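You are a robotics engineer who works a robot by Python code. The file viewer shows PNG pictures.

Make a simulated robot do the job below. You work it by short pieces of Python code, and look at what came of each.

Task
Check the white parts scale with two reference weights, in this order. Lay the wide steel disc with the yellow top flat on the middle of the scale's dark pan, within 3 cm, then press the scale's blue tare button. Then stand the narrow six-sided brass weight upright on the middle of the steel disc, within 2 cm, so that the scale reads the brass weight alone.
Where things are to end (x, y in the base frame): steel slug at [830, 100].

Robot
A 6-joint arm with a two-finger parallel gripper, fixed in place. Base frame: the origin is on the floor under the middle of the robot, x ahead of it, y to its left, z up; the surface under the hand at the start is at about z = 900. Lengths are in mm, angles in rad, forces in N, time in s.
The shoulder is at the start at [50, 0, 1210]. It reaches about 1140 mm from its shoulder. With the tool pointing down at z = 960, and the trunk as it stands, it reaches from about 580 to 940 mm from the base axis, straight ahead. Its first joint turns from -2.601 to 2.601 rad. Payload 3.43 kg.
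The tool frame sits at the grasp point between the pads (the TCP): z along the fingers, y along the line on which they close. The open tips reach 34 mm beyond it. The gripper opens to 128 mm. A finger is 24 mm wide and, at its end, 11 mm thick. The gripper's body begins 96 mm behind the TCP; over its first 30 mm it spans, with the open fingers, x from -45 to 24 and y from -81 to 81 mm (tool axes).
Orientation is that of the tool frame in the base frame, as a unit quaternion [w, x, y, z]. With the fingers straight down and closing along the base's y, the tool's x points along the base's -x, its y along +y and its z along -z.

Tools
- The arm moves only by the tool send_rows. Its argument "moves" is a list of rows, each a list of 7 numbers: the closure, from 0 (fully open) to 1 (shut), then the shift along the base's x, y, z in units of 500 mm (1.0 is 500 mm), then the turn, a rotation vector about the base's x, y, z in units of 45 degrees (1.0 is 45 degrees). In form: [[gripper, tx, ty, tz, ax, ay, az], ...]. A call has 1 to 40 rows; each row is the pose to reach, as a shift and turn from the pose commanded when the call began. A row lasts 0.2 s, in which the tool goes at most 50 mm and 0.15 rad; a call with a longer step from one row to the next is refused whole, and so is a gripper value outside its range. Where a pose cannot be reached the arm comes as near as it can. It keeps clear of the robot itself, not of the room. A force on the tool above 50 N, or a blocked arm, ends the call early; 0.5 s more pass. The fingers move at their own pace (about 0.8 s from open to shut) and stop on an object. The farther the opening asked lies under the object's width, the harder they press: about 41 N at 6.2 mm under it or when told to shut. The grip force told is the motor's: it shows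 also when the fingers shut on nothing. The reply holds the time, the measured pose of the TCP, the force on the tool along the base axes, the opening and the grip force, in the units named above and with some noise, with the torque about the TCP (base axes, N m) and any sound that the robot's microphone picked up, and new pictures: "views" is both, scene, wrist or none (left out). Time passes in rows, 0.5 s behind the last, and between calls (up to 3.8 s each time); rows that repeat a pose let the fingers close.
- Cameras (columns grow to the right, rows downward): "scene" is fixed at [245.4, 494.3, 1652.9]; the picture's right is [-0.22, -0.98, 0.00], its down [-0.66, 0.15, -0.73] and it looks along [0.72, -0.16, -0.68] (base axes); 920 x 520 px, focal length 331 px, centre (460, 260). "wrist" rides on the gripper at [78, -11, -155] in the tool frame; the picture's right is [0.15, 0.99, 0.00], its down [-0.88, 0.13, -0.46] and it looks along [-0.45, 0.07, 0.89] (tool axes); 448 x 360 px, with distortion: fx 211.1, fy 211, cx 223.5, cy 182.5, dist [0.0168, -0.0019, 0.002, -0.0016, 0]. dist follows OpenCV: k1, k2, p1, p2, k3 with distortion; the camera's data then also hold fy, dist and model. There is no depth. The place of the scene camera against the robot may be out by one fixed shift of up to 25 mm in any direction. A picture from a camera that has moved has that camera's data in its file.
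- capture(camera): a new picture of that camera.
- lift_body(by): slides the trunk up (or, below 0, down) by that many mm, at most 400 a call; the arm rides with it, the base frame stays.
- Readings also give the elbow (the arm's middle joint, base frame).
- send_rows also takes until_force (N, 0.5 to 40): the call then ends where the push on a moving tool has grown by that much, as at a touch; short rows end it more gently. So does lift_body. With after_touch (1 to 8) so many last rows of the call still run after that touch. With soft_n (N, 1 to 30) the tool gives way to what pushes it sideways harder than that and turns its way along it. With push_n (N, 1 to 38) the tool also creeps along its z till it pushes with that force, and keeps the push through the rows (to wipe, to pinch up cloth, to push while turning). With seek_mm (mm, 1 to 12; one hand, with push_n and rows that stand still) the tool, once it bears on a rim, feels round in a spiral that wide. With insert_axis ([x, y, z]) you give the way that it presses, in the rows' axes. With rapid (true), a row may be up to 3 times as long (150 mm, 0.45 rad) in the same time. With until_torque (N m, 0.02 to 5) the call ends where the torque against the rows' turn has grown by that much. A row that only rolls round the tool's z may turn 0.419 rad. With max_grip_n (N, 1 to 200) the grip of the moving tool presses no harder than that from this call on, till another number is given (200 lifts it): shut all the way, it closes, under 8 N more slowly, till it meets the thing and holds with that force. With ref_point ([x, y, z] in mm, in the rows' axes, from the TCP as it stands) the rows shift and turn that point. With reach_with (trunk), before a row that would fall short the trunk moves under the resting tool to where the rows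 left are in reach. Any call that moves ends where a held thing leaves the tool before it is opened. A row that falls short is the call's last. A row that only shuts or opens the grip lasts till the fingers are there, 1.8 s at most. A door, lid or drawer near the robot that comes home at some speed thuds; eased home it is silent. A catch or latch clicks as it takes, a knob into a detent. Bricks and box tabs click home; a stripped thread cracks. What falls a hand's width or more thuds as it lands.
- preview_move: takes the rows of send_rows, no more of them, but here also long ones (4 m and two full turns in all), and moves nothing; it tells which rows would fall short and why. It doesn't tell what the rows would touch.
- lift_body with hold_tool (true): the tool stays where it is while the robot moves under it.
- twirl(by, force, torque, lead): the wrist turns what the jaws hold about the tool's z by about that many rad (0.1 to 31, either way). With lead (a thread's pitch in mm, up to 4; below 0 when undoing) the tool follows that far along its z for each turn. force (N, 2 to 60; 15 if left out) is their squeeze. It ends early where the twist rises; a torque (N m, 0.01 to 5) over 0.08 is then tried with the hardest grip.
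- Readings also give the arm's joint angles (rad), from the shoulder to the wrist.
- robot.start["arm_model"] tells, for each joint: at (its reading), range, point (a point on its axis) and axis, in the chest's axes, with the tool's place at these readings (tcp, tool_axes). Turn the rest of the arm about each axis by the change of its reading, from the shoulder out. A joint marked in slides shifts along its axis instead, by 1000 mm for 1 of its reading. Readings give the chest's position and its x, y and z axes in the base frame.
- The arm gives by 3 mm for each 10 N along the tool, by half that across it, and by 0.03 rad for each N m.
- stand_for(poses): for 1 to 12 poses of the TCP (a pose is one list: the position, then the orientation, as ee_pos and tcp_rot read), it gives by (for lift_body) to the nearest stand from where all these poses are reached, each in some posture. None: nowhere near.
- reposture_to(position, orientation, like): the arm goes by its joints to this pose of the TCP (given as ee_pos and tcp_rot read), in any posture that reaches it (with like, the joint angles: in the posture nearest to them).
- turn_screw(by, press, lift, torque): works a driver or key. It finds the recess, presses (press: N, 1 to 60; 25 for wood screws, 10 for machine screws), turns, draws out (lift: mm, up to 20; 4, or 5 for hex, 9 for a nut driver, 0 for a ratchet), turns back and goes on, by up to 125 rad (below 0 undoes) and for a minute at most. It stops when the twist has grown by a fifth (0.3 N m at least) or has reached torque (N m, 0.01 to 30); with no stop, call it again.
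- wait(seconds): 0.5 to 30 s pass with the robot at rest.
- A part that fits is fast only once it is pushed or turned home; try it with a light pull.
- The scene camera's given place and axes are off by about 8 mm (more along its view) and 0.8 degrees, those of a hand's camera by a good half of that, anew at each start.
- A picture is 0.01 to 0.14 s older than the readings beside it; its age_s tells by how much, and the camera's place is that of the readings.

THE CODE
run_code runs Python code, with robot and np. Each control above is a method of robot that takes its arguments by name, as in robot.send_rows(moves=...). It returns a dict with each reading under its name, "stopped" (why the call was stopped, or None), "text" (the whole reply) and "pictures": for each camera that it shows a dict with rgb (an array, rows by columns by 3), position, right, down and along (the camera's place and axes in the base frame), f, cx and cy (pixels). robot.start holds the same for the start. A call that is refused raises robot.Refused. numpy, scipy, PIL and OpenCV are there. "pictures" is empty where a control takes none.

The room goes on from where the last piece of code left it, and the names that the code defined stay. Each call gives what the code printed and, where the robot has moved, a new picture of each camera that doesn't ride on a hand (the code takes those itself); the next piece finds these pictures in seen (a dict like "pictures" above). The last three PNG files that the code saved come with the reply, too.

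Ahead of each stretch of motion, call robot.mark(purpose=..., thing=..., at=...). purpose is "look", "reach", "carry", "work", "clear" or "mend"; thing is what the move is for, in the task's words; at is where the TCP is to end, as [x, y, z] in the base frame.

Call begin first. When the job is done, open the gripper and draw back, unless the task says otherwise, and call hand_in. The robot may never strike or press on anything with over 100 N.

Request:
begin()

```text
The code runs in /workdir/runs/start0.
t: 0.0
ee_pos: [824.0, -46.5, 1114.1]
tcp_rot: [0.0, 0.001, 1.0, -0.001]
contact_force: [0.9, 0.7, -0.8]
torque: [-0.01, 0.01, 0.03]
gripper_width: 127.9
grip_force: 0.0
joint angles: [0.061, 1.761, 0.0, 0.271, 0.0, -1.761, -0.061]
elbow: [722.3, -40.4, 1341.3]
trunk travel left (down, up): [-685.0, 25.0]
chest position: [0.2, 0.7, 1211.2]
chest axes: [[1.0, 0.0, 0.0], [0.0, 1.0, 0.0], [0.0, 0.0, 1.0]]
at 0 s; pictures: scene
```

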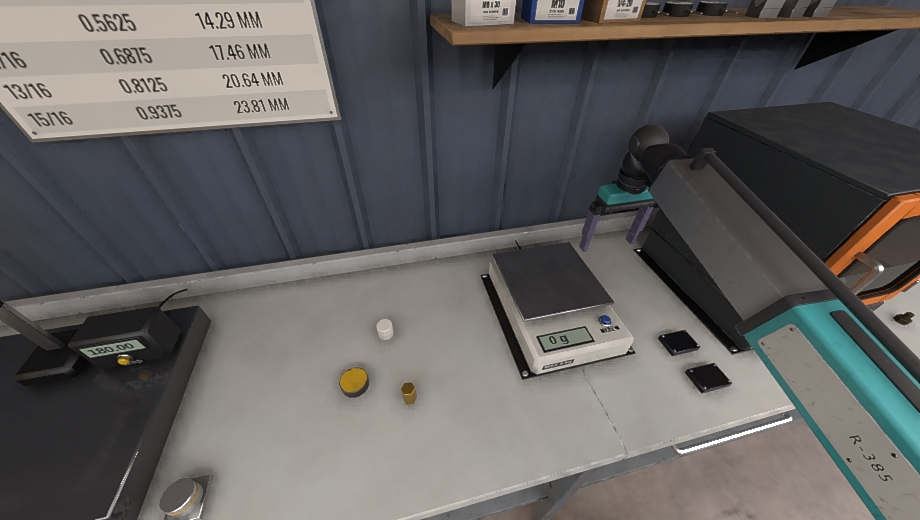

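```python
from PIL import Image
s=robot.start
for k,v in s.items():
    if k!='pictures': print(k, v)
for k,p in s['pictures'].items():
    print(k,{a:b for a,b in p.items() if a!='rgb'})
sc=s['pictures']['scene']
im=Image.fromarray(sc['rgb'])
im.crop((310,295,450,425)).resize((1120,1040),Image.BICUBIC).save('a.png')
im.crop((465,225,665,395)).resize((1200,1020),Image.BICUBIC).save('b.png')
r=robot.capture(camera='wrist')
w0=r['pictures']['wrist']
print({a:b for a,b in w0.items() if a!='rgb'})
Image.fromarray(w0['rgb']).resize((1344,1080),Image.BICUBIC).save('c.png')
```

```text
stopped None
text t: 0.0
ee_pos: [824.0, -46.5, 1114.1]
tcp_rot: [0.0, 0.001, 1.0, -0.001]
contact_force: [0.9, 0.7, -0.8]
torque: [-0.01, 0.01, 0.03]
gripper_width: 127.9
grip_force: 0.0
joint angles: [0.061, 1.761, 0.0, 0.271, 0.0, -1.761, -0.061]
elbow: [722.3, -40.4, 1341.3]
trunk travel left (down, up): [-685.0, 25.0]
chest position: [0.2, 0.7, 1211.2]
chest axes: [[1.0, 0.0, 0.0], [0.0, 1.0, 0.0], [0.0, 0.0, 1.0]]
t 0.0
ee_pos [824.0, -46.5, 1114.1]
tcp_rot [0.0, 0.001, 1.0, -0.001]
contact_force [0.9, 0.7, -0.8]
torque [-0.01, 0.01, 0.03]
gripper_width 127.9
grip_force 0.0
joint angles [0.061, 1.761, 0.0, 0.271, 0.0, -1.761, -0.061]
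elbow [722.3, -40.4, 1341.3]
trunk travel left (down, up) [-685.0, 25.0]
chest position [0.2, 0.7, 1211.2]
chest axes [[1.0, 0.0, 0.0], [0.0, 1.0, 0.0], [0.0, 0.0, 1.0]]
arm_model {'at': [0.06056, 1.76156, 0.0, 0.27053, 0.0, -1.76156, -0.06056], 'range': [[-2.56563, 2.56563], [0.66323, 2.40855], [0.0, 0.0], [0.0, 0.38397], [-2.86234, 2.86234], [-2.00713, 2.00713], [-3.00197, 3.00197]], 'point': [[50.1, 0.0, -129.8], [50.1, 0.0, 0.2], [442.1, -23.8, 76.0], [726.9, -41.1, 131.0], [726.9, -41.1, 131.0], [824.9, -47.0, 150.0], [824.9, -47.0, 85.0]], 'axis': [[0.0, 0.0, -1.0], [-0.0605, -0.9982, 0.0], [0.0, 0.0, 0.0], [0.9801, -0.0594, 0.1895], [0.9801, -0.0594, 0.1895], [-0.0605, -0.9982, 0.0], [-0.0001, 0.0, -1.0]], 'slides': [False, False, False, True, False, False, False], 'tcp': [824.9, -47.0, -96.0], 'tool_axes': [[-1.0, 0.0001, 0.0001], [0.0001, 1.0, 0.0], [-0.0001, 0.0, -1.0]]}
scene {'position': array([ 245.4,  494.3, 1652.9]), 'right': array([-0.2203, -0.9754,  0.    ]), 'down': array([-0.6618,  0.1495, -0.7347]), 'along': array([ 0.7166, -0.1619, -0.6784]), 'f': 331.3, 'cx': 460.0, 'cy': 260.0, 'age_s': 0.023}
wrist {'position': array([ 746.4,  -57.9, 1269.6]), 'right': array([-1.471e-01,  9.891e-01, -6.000e-04]), 'down': array([0.8799, 0.1312, 0.4566]), 'along': array([ 0.4517,  0.0667, -0.8896]), 'f': 211.1, 'cx': 223.5, 'cy': 182.5, 'fy': 211.0, 'dist': array([ 0.0168, -0.0019,  0.002 , -0.0016,  0.    ]), 'model': 'radial', 'age_s': 0.025}
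{'position': array([ 746.4,  -57.9, 1269.6]), 'right': array([-1.471e-01,  9.891e-01, -6.000e-04]), 'down': array([0.8799, 0.1312, 0.4566]), 'along': array([ 0.4517,  0.0667, -0.8896]), 'f': 211.1, 'cx': 223.5, 'cy': 182.5, 'fy': 211.0, 'dist': array([ 0.0168, -0.0019,  0.002 , -0.0016,  0.    ]), 'model': 'radial', 'age_s': 0.025}
at 0 s; pictures: a.png, b.png, c.png
```

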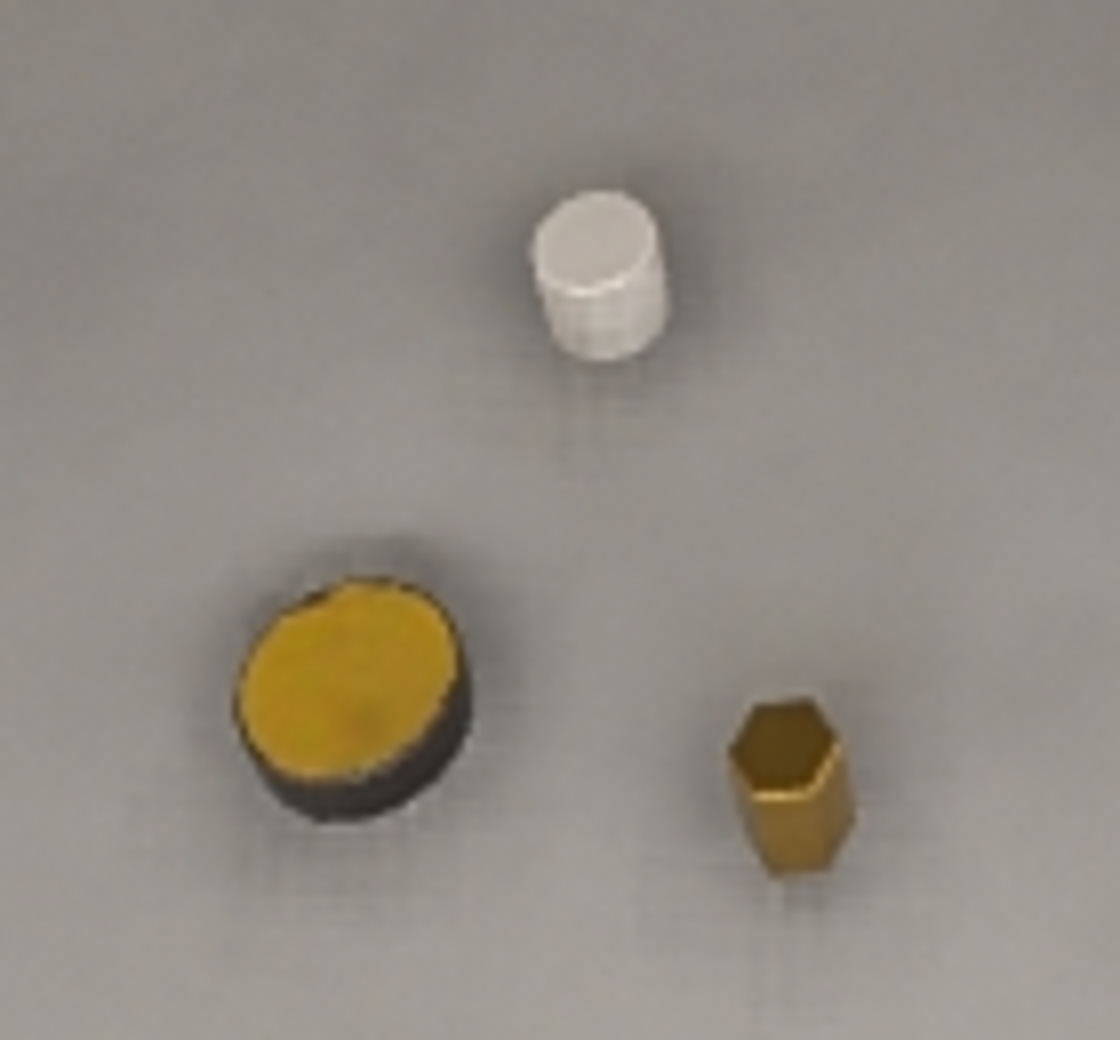

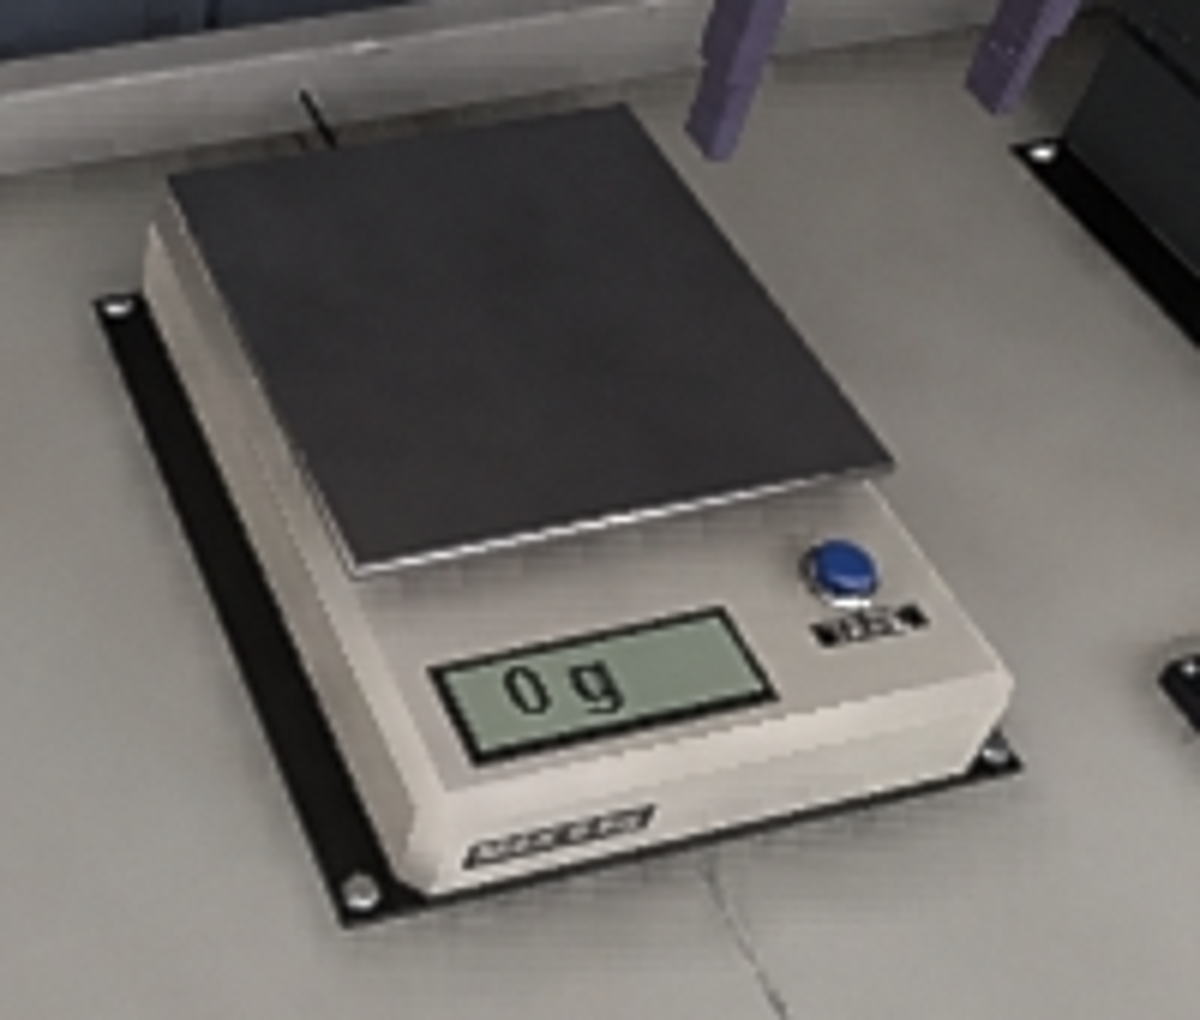

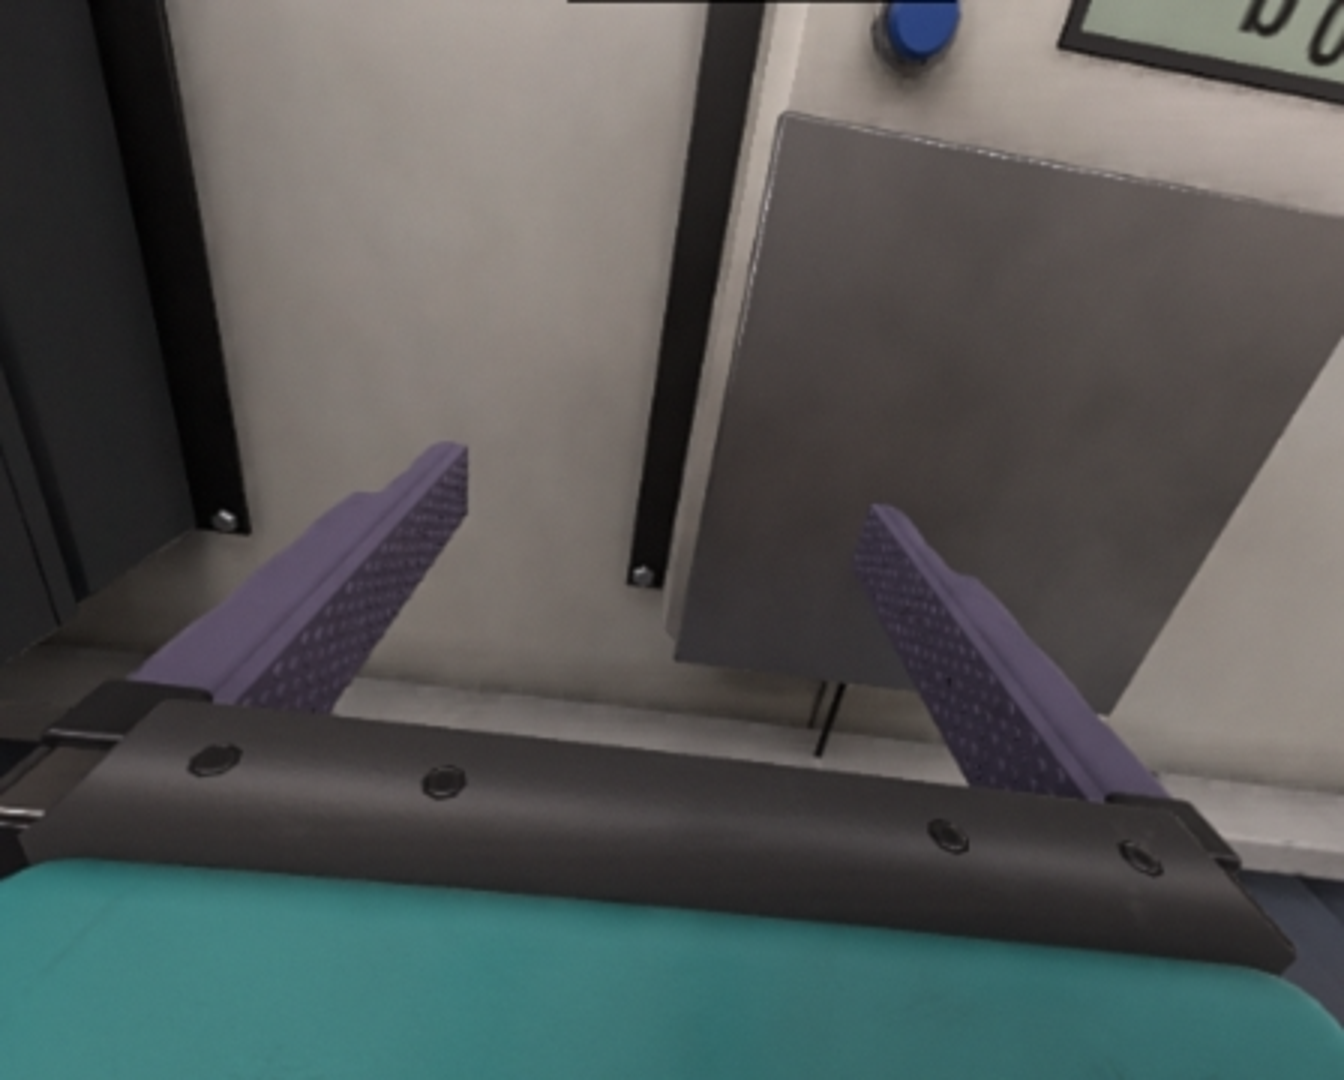

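```python
import cv2
from scipy.spatial.transform import Rotation as Rot
np.set_printoptions(precision=2,suppress=True)
def ray(p,u,v):
    if 'dist' in p:
        K=np.array([[p['f'],0,p['cx']],[0,p['fy'],p['cy']],[0,0,1]])
        x,y=cv2.undistortPoints(np.array([[[u,v]]],float),K,np.array(p['dist']))[0,0]
    else:
        x,y=(u-p['cx'])/p['f'],(v-p['cy'])/p['f']
    d=x*np.array(p['right'])+y*np.array(p['down'])+np.array(p['along'])
    return np.array(p['position'],float),d/np.linalg.norm(d)
def onz(p,u,v,z):
    o,d=ray(p,u,v); return o+d*(z-o[2])/d[2]
def tri(*rs):
    A=np.zeros((3,3));b=np.zeros(3)
    for o,d in rs:
        M=np.eye(3)-np.outer(d,d);A+=M;b+=M@o
    X=np.linalg.solve(A,b)
    return X,[round(float(np.linalg.norm(np.cross(X-o,d))),1) for o,d in rs]
def proj(p,X):
    X=np.atleast_2d(X)-np.array(p['position'])
    c=np.stack([X@p['right'],X@p['down'],X@p['along']],1)
    if 'dist' in p:
        K=np.array([[p['f'],0,p['cx']],[0,p['fy'],p['cy']],[0,0,1]])
        return cv2.projectPoints(c,np.zeros(3),np.zeros(3),K,np.array(p['dist']))[0][:,0]
    return c[:,:2]/c[:,2:]*p['f']+[p['cx'],p['cy']]
B=lambda x,y:(465+x/6-.5,225+y/6-.5)
A_=lambda x,y:(310+x/8-.5,295+y/8-.5)
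C=lambda x,y:(x/3-.5,y/3-.5)
pairs={'pan near right':((894,464),(785,115)),'pan far right':((624,101),(675,659)),'pan far left':((168,177),(1110,715)),'button':((842,566),(922,22)),'screw box':((1042,152),(225,520)),'lcd far right':((724,605),(1060,47))}
for k,(a,b) in pairs.items():
    print(k,*tri(ray(sc,*B(*a)),ray(w0,*C(*b))))
for z in (960,970,980):
    print(z,[onz(sc,*B(*a),z) for a in [(894,464),(624,101),(168,177),(358,568)]])
print('disc top',onz(sc,*A_(348,680),920),'brass top',onz(sc,*A_(785,745),945),'brass bottom',onz(sc,*A_(802,830),900),'white',onz(sc,*A_(595,240),940))
for a in [(236,700),(462,665),(370,577),(320,783)]: print(onz(sc,*A_(*a),920))
print('fingers', proj(sc,[[824,-46.5+64+5,1080],[824,-46.5-69,1080]]), B(710,148),B(990,100))
```

```text
pan near right [705.01 -21.28 984.95] [0.4, 0.4]
pan far right [964.66 -23.61 978.95] [1.5, 1.5]
pan far left [960.26 231.67 982.22] [1.4, 1.4]
button [668.01  22.78 973.52] [0.5, 0.5]
screw box [ 967.44 -320.55  883.83] [5.4, 5.4]
lcd far right [665.35  77.92 967.23] [1.4, 1.4]
960 [array([722.47, -40.27, 960.  ]), array([986.96, -38.44, 960.  ]), array([981.93, 223.13, 960.  ]), array([721.03, 216.91, 960.  ])]
970 [array([715.59, -32.55, 970.  ]), array([976.26, -30.75, 970.  ]), array([971.3 , 227.04, 970.  ]), array([714.16, 220.91, 970.  ])]
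980 [array([708.7 , -24.84, 980.  ]), array([965.56, -23.06, 980.  ]), array([960.67, 230.95, 980.  ]), array([707.3 , 224.91, 980.  ])]
disc top [671.93 655.15 920.  ] brass top [610.96 531.04 945.  ] brass bottom [607.6  531.32 900.  ] white [799.43 573.56 940.  ]
[672.77 686.92 920.  ]
[669.35 622.46 920.  ]
[704.38 649.03 920.  ]
[641.76 662.58 920.  ]
fingers [[585.31 247.74]
 [631.65 240.47]] (582.8333333333334, 249.16666666666666) (629.5, 241.16666666666666)
at 0 s; pictures: none, as the robot has not moved
```

```python
for z in (880,890,900,905,910):
    P=[onz(sc,*B(*a),z) for a in [(343,928),(1022,768),(93,300)]]
    print(z,P,(P[0][1]+P[1][1])/2, onz(w0,*C(626,585),z), onz(w0,*C(708,5),z))
print(tri(ray(sc,*B(1010,146)),ray(w0,*C(251,535))))
def quat(R):
    q=R.as_quat(); return [q[3],q[0],q[1],q[2]]
R0=Rot.from_matrix(np.diag([-1.,1,-1]))
def ori(yaw,tilt=0):
    # tilt>0: finger tips lean outward
    return Rot.from_euler('z',yaw,degrees=True)*Rot.from_euler('y',-tilt,degrees=True)*R0
cur_p=np.array(s['ee_pos']);cur_R=R0
def row(g,p,R,p0=None,Rr=None):
    p0=cur_p if p0 is None else p0; Rr=cur_R if Rr is None else Rr
    return [float(g)]+list(map(float,(np.array(p)-p0)/500))+list(map(float,(R*Rr.inv()).as_rotvec()/(np.pi/4)))
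for t in (0,4,8):
  for z in (938,1050):
    print(t,z,robot.preview_move(moves=[row(0,[675,657,z],ori(45,t))])['text'])
ims=[robot.capture(camera='scene')['pictures']['scene']['rgb'].astype(float) for i in range(8)]
avg=np.mean(ims,0).astype(np.uint8)
Image.fromarray(avg).crop((330,355,430,415)).resize((1400,840),Image.BICUBIC).save('a.png')
Image.fromarray(avg).resize((1840,1040),Image.BICUBIC).save('b.png')
```

```text
880 [array([604.15, 256.79, 880.  ]), array([608.93, -61.1 , 880.  ]), array([978.9 , 261.26, 880.  ])] 97.8445282276007 [977.55 -56.83 880.  ] [652.49 -54.38 880.  ]
890 [array([599.51, 259.86, 890.  ]), array([604.23, -53.91, 890.  ]), array([969.41, 264.28, 890.  ])] 102.97398186678296 [971.61 -56.86 890.  ] [654.9  -54.47 890.  ]
900 [array([594.87, 262.93, 900.  ]), array([599.53, -46.73, 900.  ]), array([959.92, 267.29, 900.  ])] 108.10343550596528 [965.68 -56.89 900.  ] [657.31 -54.56 900.  ]
905 [array([592.55, 264.47, 905.  ]), array([597.17, -43.13, 905.  ]), array([955.18, 268.8 , 905.  ])] 110.66816232555638 [962.71 -56.9  905.  ] [658.52 -54.61 905.  ]
910 [array([590.22, 266.01, 910.  ]), array([594.82, -39.54, 910.  ]), array([950.43, 270.31, 910.  ])] 113.23288914514754 [959.75 -56.91 910.  ] [659.72 -54.65 910.  ]
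(array([ 978.51, -307.71,  881.  ]), [5.5, 5.5])
0 938 would fall short: row 1 (row 1: joint 3 at its end (1 is at the shoulder); short by 19.0 mm and 0.017 rad; no clear posture reaches the last pose from here; it does with the tool turned by [0.524, 0.0, 0.0] rad about the base axes; with reach_with the robot looks for a place from which the rows are in reach)
0 1050 would fall short: row 1 (row 1: joint 3 at its end (1 is at the shoulder); short by 25.0 mm and 0.035 rad; no clear posture reaches the last pose from here; it does with the tool turned by [0.524, 0.0, 0.0] rad about the base axes; with reach_with the robot looks for a place from which the rows are in reach)
4 938 every row is in reach
4 1050 every row is in reach
8 938 every row is in reach
8 1050 every row is in reach
at 0 s; pictures: scene, a.png, b.png
```

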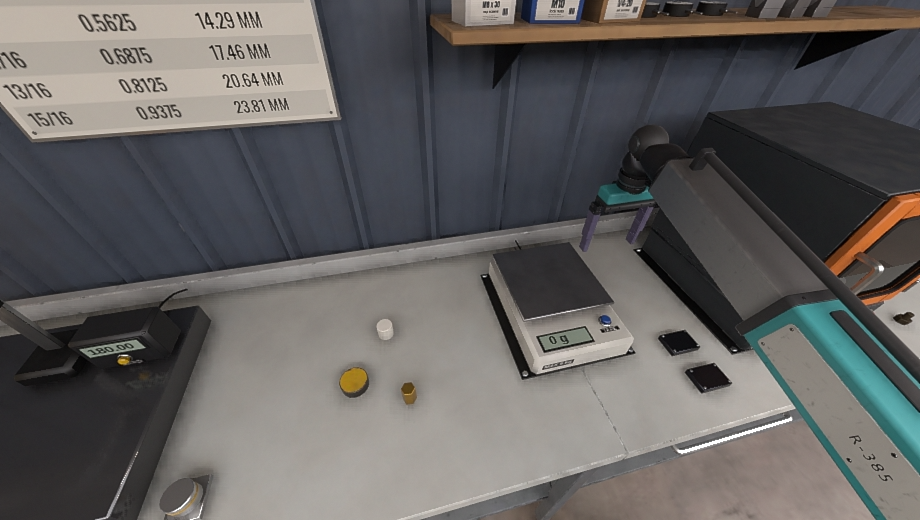

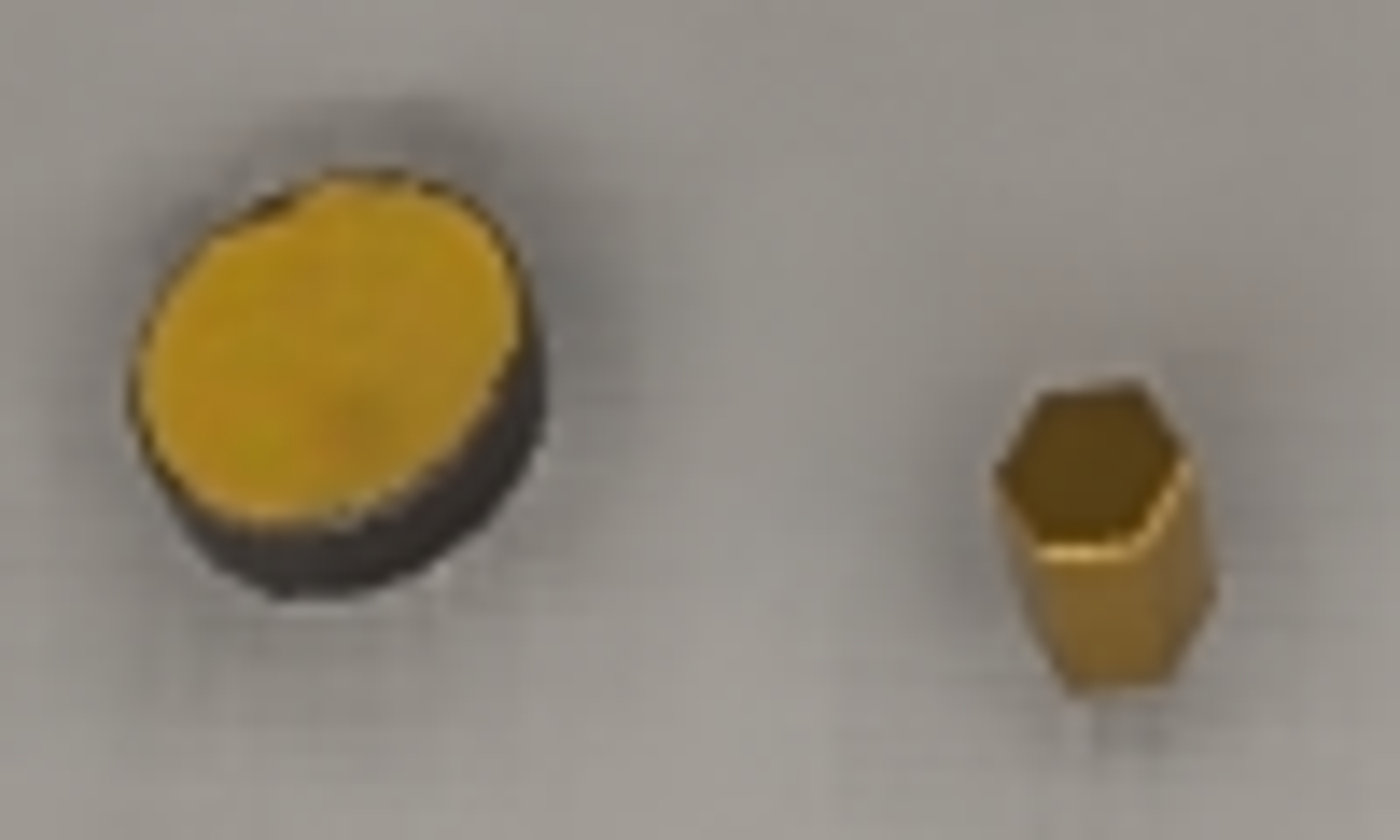

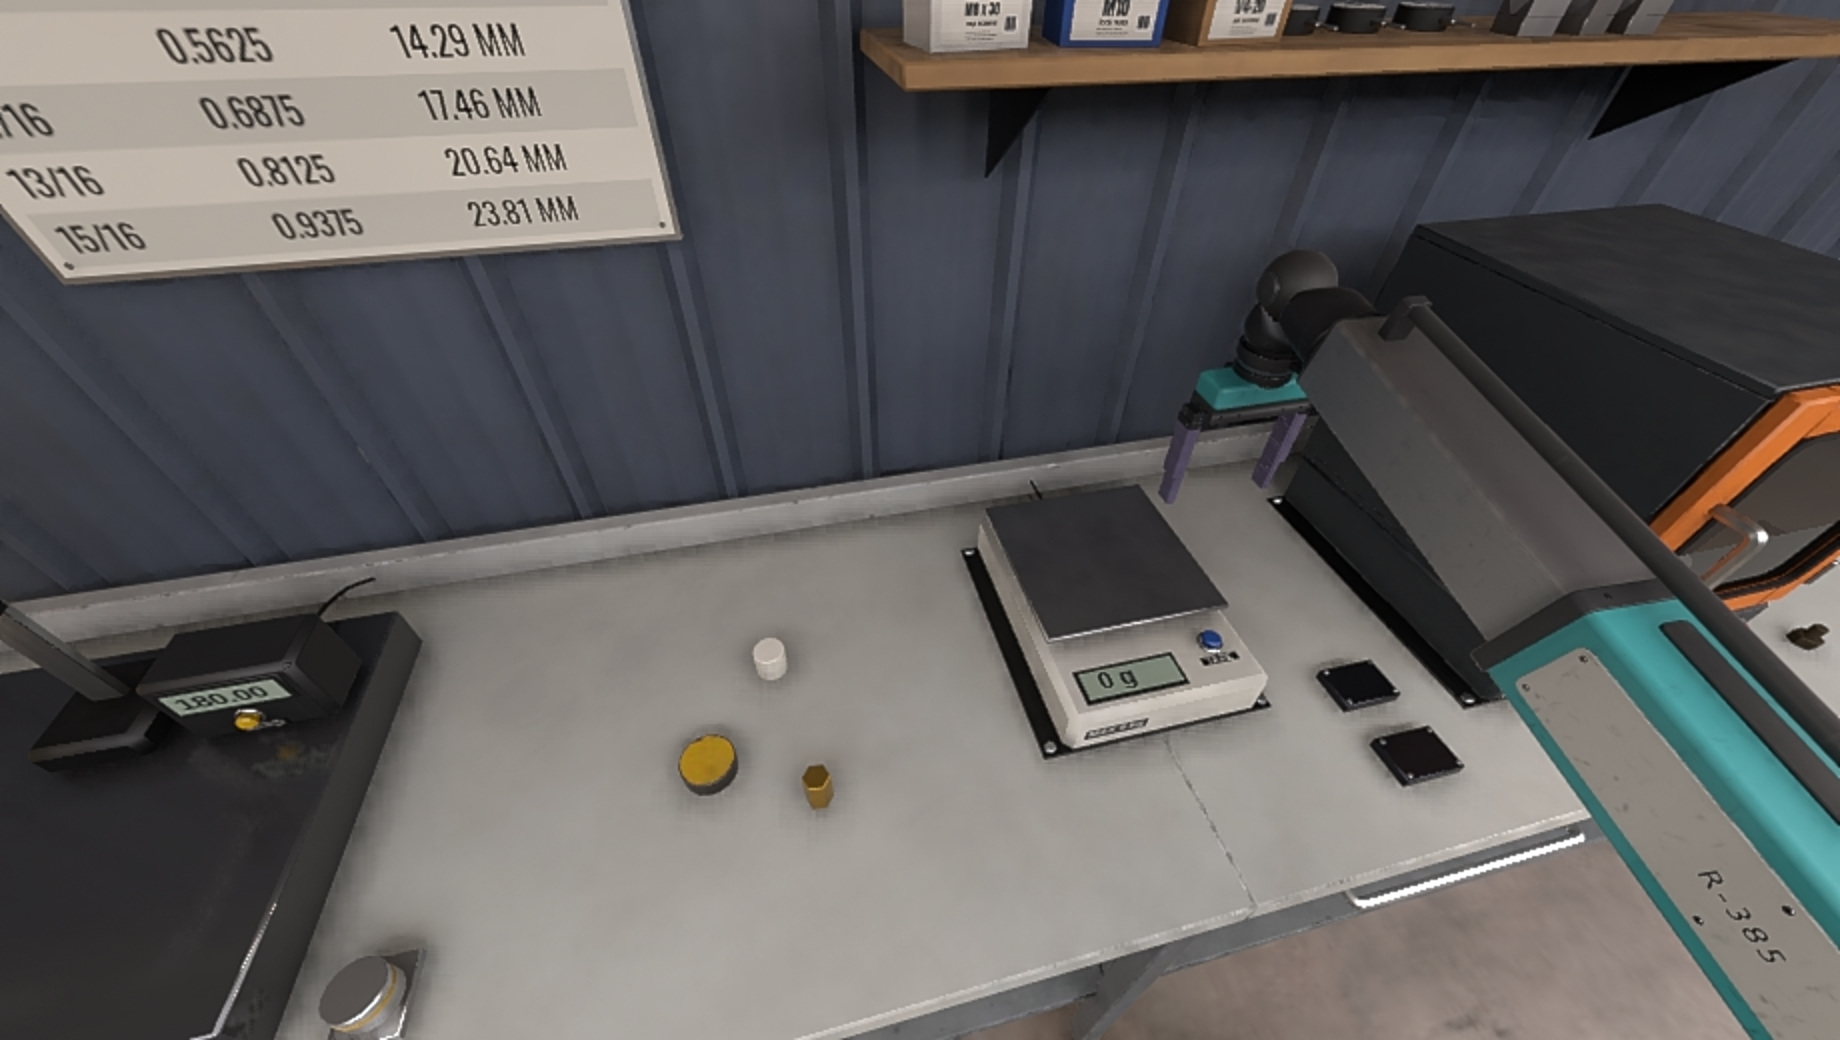

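```python
from scipy.spatial.transform import Slerp
from scipy.ndimage import gaussian_filter1d
cur_g=0.0
def plan(way,R1=None,g1=None,vmax=45,acc=15,blend=25,rspan=(0,1),gspan=(0,1)):
    pts=np.array([cur_p]+[np.array(w,float) for w in way])
    d=np.r_[0,np.cumsum(np.linalg.norm(np.diff(pts,axis=0),axis=1))]
    n=max(int(d[-1]),2)+1
    t=np.linspace(0,d[-1],n)
    P=np.stack([np.interp(t,d,pts[:,i]) for i in range(3)],1)
    if len(pts)>2 and blend:
        k=min(n-1,int(4*blend)+1)
        E=np.vstack([2*P[0]-P[k:0:-1],P,2*P[-1]-P[-2:-k-2:-1]])
        P=gaussian_filter1d(E,blend,axis=0)[k:-k]
        P[0]=pts[0];P[-1]=pts[-1]
    sl=np.r_[0,np.cumsum(np.linalg.norm(np.diff(P,axis=0),axis=1))];L=sl[-1]
    R1=cur_R if R1 is None else R1; g1=cur_g if g1 is None else g1
    S=Slerp([0,1],Rot.concatenate([cur_R,R1]))
    for N in range(1,41):
        v=np.minimum(vmax,acc*np.minimum(np.arange(N)+.6,np.arange(N)[::-1]+.6))
        if v.sum()<L: continue
        u=np.cumsum(v)/v.sum()
        ur=np.clip((u-rspan[0])/(rspan[1]-rspan[0]),0,1)
        if np.max(np.diff(np.r_[0,ur]))*(R1*cur_R.inv()).magnitude()<0.14: break
    ug=np.clip((u-gspan[0])/(gspan[1]-gspan[0]),0,1)
    return [(cur_g+(g1-cur_g)*c,np.array([np.interp(a*L,sl,P[:,i]) for i in range(3)]),S(b)) for a,b,c in zip(u,ur,ug)]
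def go(pl,**kw):
    global cur_p,cur_R,cur_g,last
    rows=[row(*x) for x in pl]
    pv=robot.preview_move(moves=rows)['text']
    if 'every row is in reach' not in pv:
        raise RuntimeError(pv)
    r=robot.send_rows(moves=rows,**kw); last=r
    print(r['text'])
    cur_g=pl[-1][0]
    if r['stopped'] is None: cur_p,cur_R=pl[-1][1],pl[-1][2]
    else:
        cur_p=np.array(r['ee_pos'])
    return r
Rd=ori(45,8)
robot.mark(purpose='reach',thing='wide steel disc with the yellow top',at=[668,651,938])
r=go(plan([[770,300,1105],[660,643,1025]],Rd,0.1,blend=60),views='wrist')
w1=r['pictures']['wrist']
Image.fromarray(w1['rgb']).resize((1344,1080),Image.BICUBIC).save('c.png')
```

```text
t: 4.4
ee_pos: [660.8, 642.5, 1023.4]
tcp_rot: [0.063, -0.383, 0.921, 0.026]
contact_force: [0.0, 0.8, -1.2]
torque: [0.01, 0.02, 0.0]
gripper_width: 114.1
grip_force: 0.1
joint angles: [-0.812, 1.637, 0.0, 0.335, -0.003, -1.503, 0.023]
elbow: [569.0, 545.6, 1260.8]
joints allow a turn about the tool's z of: [2.967, -2.967]
trunk travel left (down, up): [-685.0, 25.0]
chest position: [0.2, 0.7, 1211.2]
chest axes: [[1.0, 0.0, 0.0001], [0.0, 1.0, 0.0], [-0.0001, 0.0, 1.0]]
at 4 s; pictures: scene, c.png
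```

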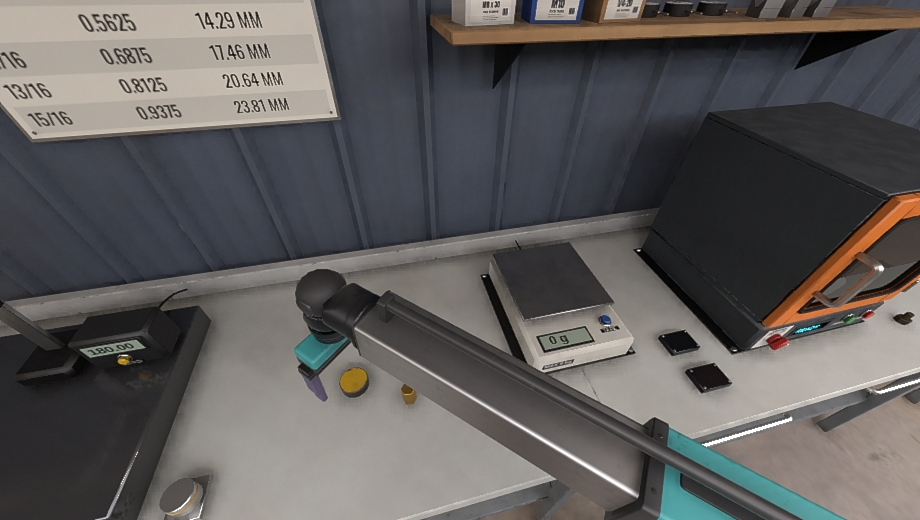

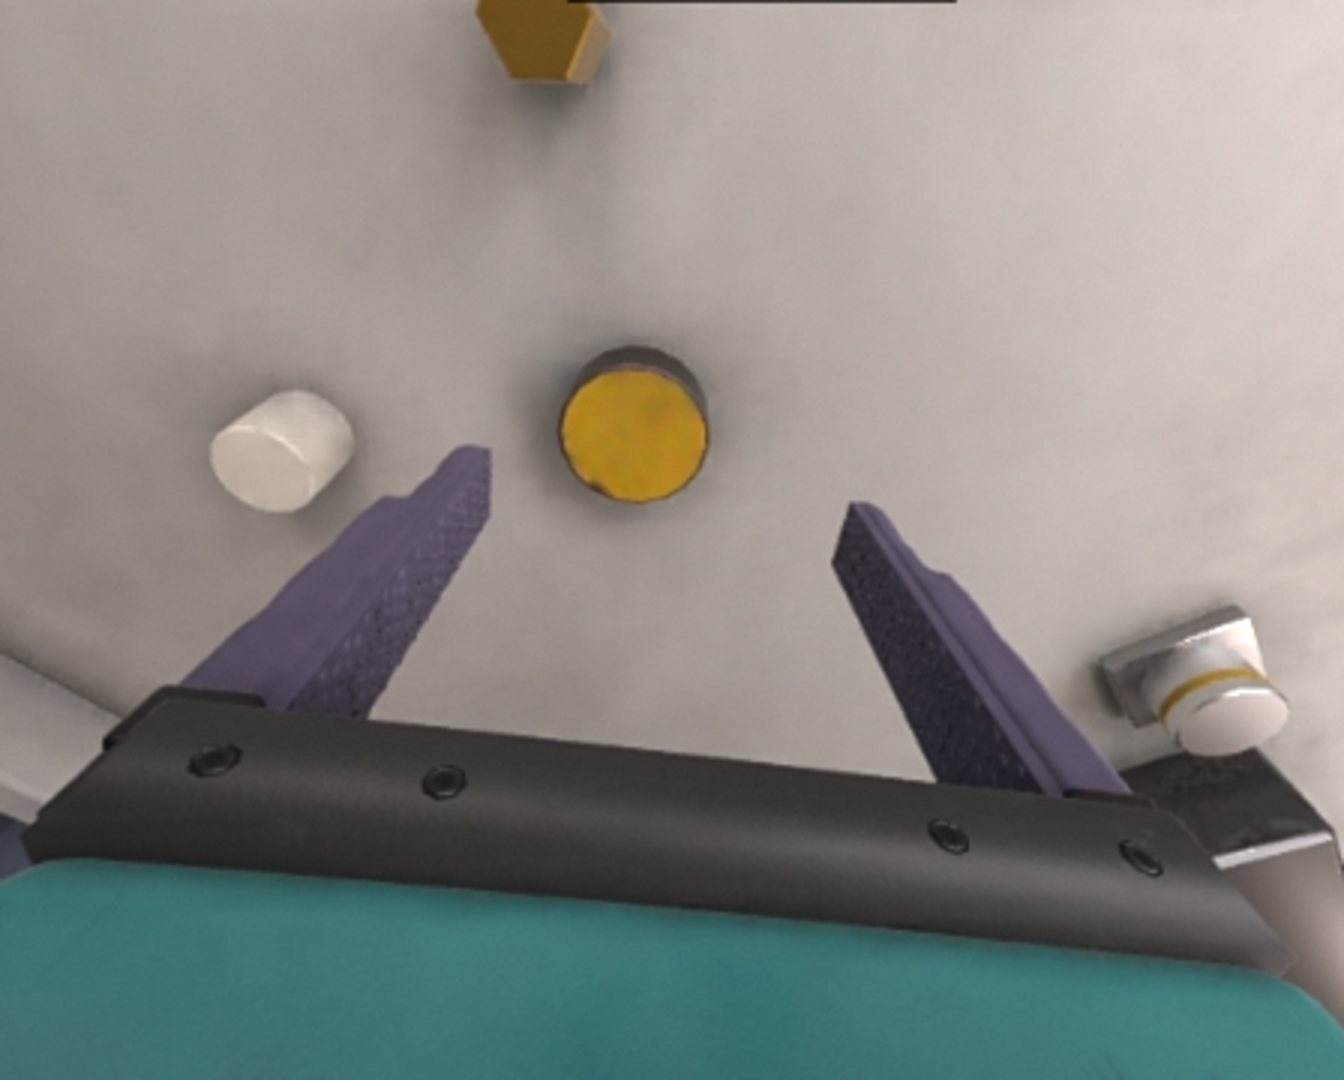

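```python
def pose(r):
    q=r['tcp_rot'];return np.array(r['ee_pos']),Rot.from_quat([q[1],q[2],q[3],q[0]])
r1=r
for rr,w in ((s,w0),(r1,w1)):
    p,R=pose(rr);h=rr['gripper_width']/2
    print((proj(w,p+R.apply([[12,-h,34],[-12,-h,34],[12,h,34],[-12,h,34]]))+.5)*3)
D=lambda x,y:(330+x/14-.5,355+y/14-.5)
print('disc',tri(ray(sc,*D(330,350)),ray(w1,*C(634,435))))
print('white',tri(ray(sc,*A_(595,241)),ray(w1,*C(262,468))))
for a,b in [((1042,393),(568,79)),((1142,382),(512,78)),((995,475),(594,10)),((1188,462),(475,12))]:
    print('hex',tri(ray(sc,*D(*a)),ray(w1,*C(*b))))
print('other',tri(ray(sc,358/2-.5,991/2-.5),ray(w1,*C(1234,722))))
def yellow(p,roi):
    x0,y0,x1,y1=roi
    a=cv2.resize(p['rgb'][y0:y1,x0:x1],None,fx=8,fy=8,interpolation=cv2.INTER_CUBIC).astype(float)
    m=(a[...,0]-a[...,2]); m=(m>np.percentile(m,97)*0.55).astype(np.uint8)
    c=max(cv2.findContours(m,cv2.RETR_EXTERNAL,cv2.CHAIN_APPROX_NONE)[0],key=cv2.contourArea)[:,0]
    return (c+.5)/8-.5+[x0,y0]
def circ(p,c,z):
    P=np.array([onz(p,u,v,z)[:2] for u,v in c[::4]])
    a=np.linalg.lstsq(np.c_[2*P,np.ones(len(P))],(P**2).sum(1),rcond=None)[0]
    return a[:2],round(2*np.sqrt(a[2]+a[0]**2+a[1]**2),1)
cs=yellow(sc,(332,360,375,402));cw=yellow(w1,(178,110,245,175))
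for z in (905,910,915,920,925,930): print(z,circ(sc,cs,z),circ(w1,cw,z))
Image.fromarray(w1['rgb']).crop((140,100,300,200)).resize((1440,900),Image.BICUBIC).save('c.png')
```

```text
[[471.03 432.52]
 [470.6  503.87]
 [874.14 490.39]
 [853.36 555.73]]
[[497.22 436.93]
 [495.41 507.19]
 [853.35 488.36]
 [833.74 553.44]]
disc (array([708.32, 666.71, 854.6 ]), [2.8, 2.8])
white (array([ 725.76,  562.35, 1032.67]), [1.3, 1.3])
hex (array([623.34, 538.32, 946.88]), [0.6, 0.6])
hex (array([641.85, 523.5 , 909.42]), [0.1, 0.1])
hex (array([604.62, 539.95, 965.55]), [5.6, 5.6])
hex (array([635.04, 511.03, 903.88]), [8.6, 8.6])
other (array([515.11, 969.99, 921.69]), [5.5, 5.5])
905 (array([681.56, 658.49]), np.float64(60.6)) (array([691.01, 649.69]), np.float64(63.4))
910 (array([678.64, 657.4 ]), np.float64(60.2)) (array([689.28, 648.06]), np.float64(62.2))
915 (array([675.73, 656.3 ]), np.float64(59.8)) (array([687.54, 646.43]), np.float64(61.0))
920 (array([672.81, 655.2 ]), np.float64(59.4)) (array([685.8, 644.8]), np.float64(59.8))
925 (array([669.9, 654.1]), np.float64(59.0)) (array([684.06, 643.17]), np.float64(58.6))
930 (array([666.98, 653.01]), np.float64(58.6)) (array([682.33, 641.55]), np.float64(57.4))
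at 4 s; pictures: c.png
```

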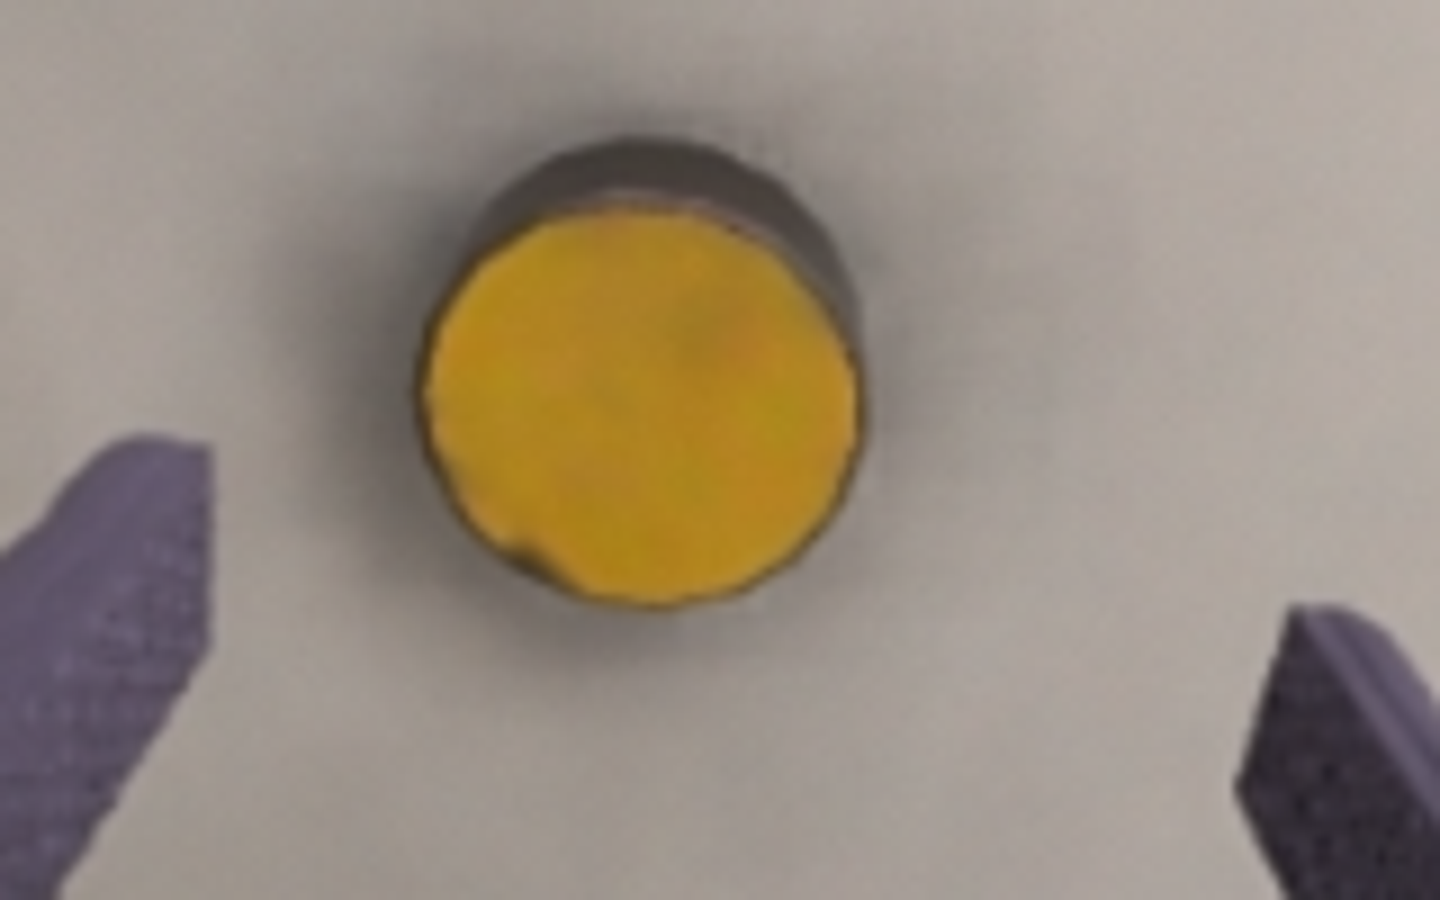

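```python
sc1=seen['scene']
def crop(p,box,k,name,pts=None):
    a=np.array(Image.fromarray(p['rgb']).crop(box).resize(((box[2]-box[0])*k,(box[3]-box[1])*k),Image.BICUBIC))
    if pts is not None:
        for u,v in pts: cv2.circle(a,(int(round((u+.5-box[0])*k)),int(round((v+.5-box[1])*k))),2,(255,0,0),-1)
    Image.fromarray(a).save(name)
def tips(rr):
    p,R=pose(rr);h=rr['gripper_width']/2
    return p+R.apply([[x,sg*(h+t),34] for sg in(1,-1) for t in (0,11) for x in (12,-12)])
crop(sc,(570,195,665,260),14,'a.png',proj(sc,tips(s)))
crop(sc1,(290,350,375,410),14,'b.png',proj(sc1,tips(r1)))
print((proj(sc,tips(s))+.5-[570,195])*14,(proj(sc1,tips(r1))+.5-[290,350])*14)
crop(w1,(145,0,225,45),16,'c.png')
```

```text
[[277.13 781.76]
 [214.77 701.49]
 [223.56 790.26]
 [162.12 709.67]
 [884.58 685.36]
 [812.12 608.71]
 [935.53 677.27]
 [862.25 600.92]] [[ 628.46  578.94]
 [ 511.69  486.87]
 [ 570.84  640.56]
 [ 453.5   546.93]
 [1164.72    5.51]
 [1053.83  -72.71]
 [1211.16  -44.15]
 [1100.82 -121.22]]
at 4 s; pictures: a.png, b.png, c.png
```

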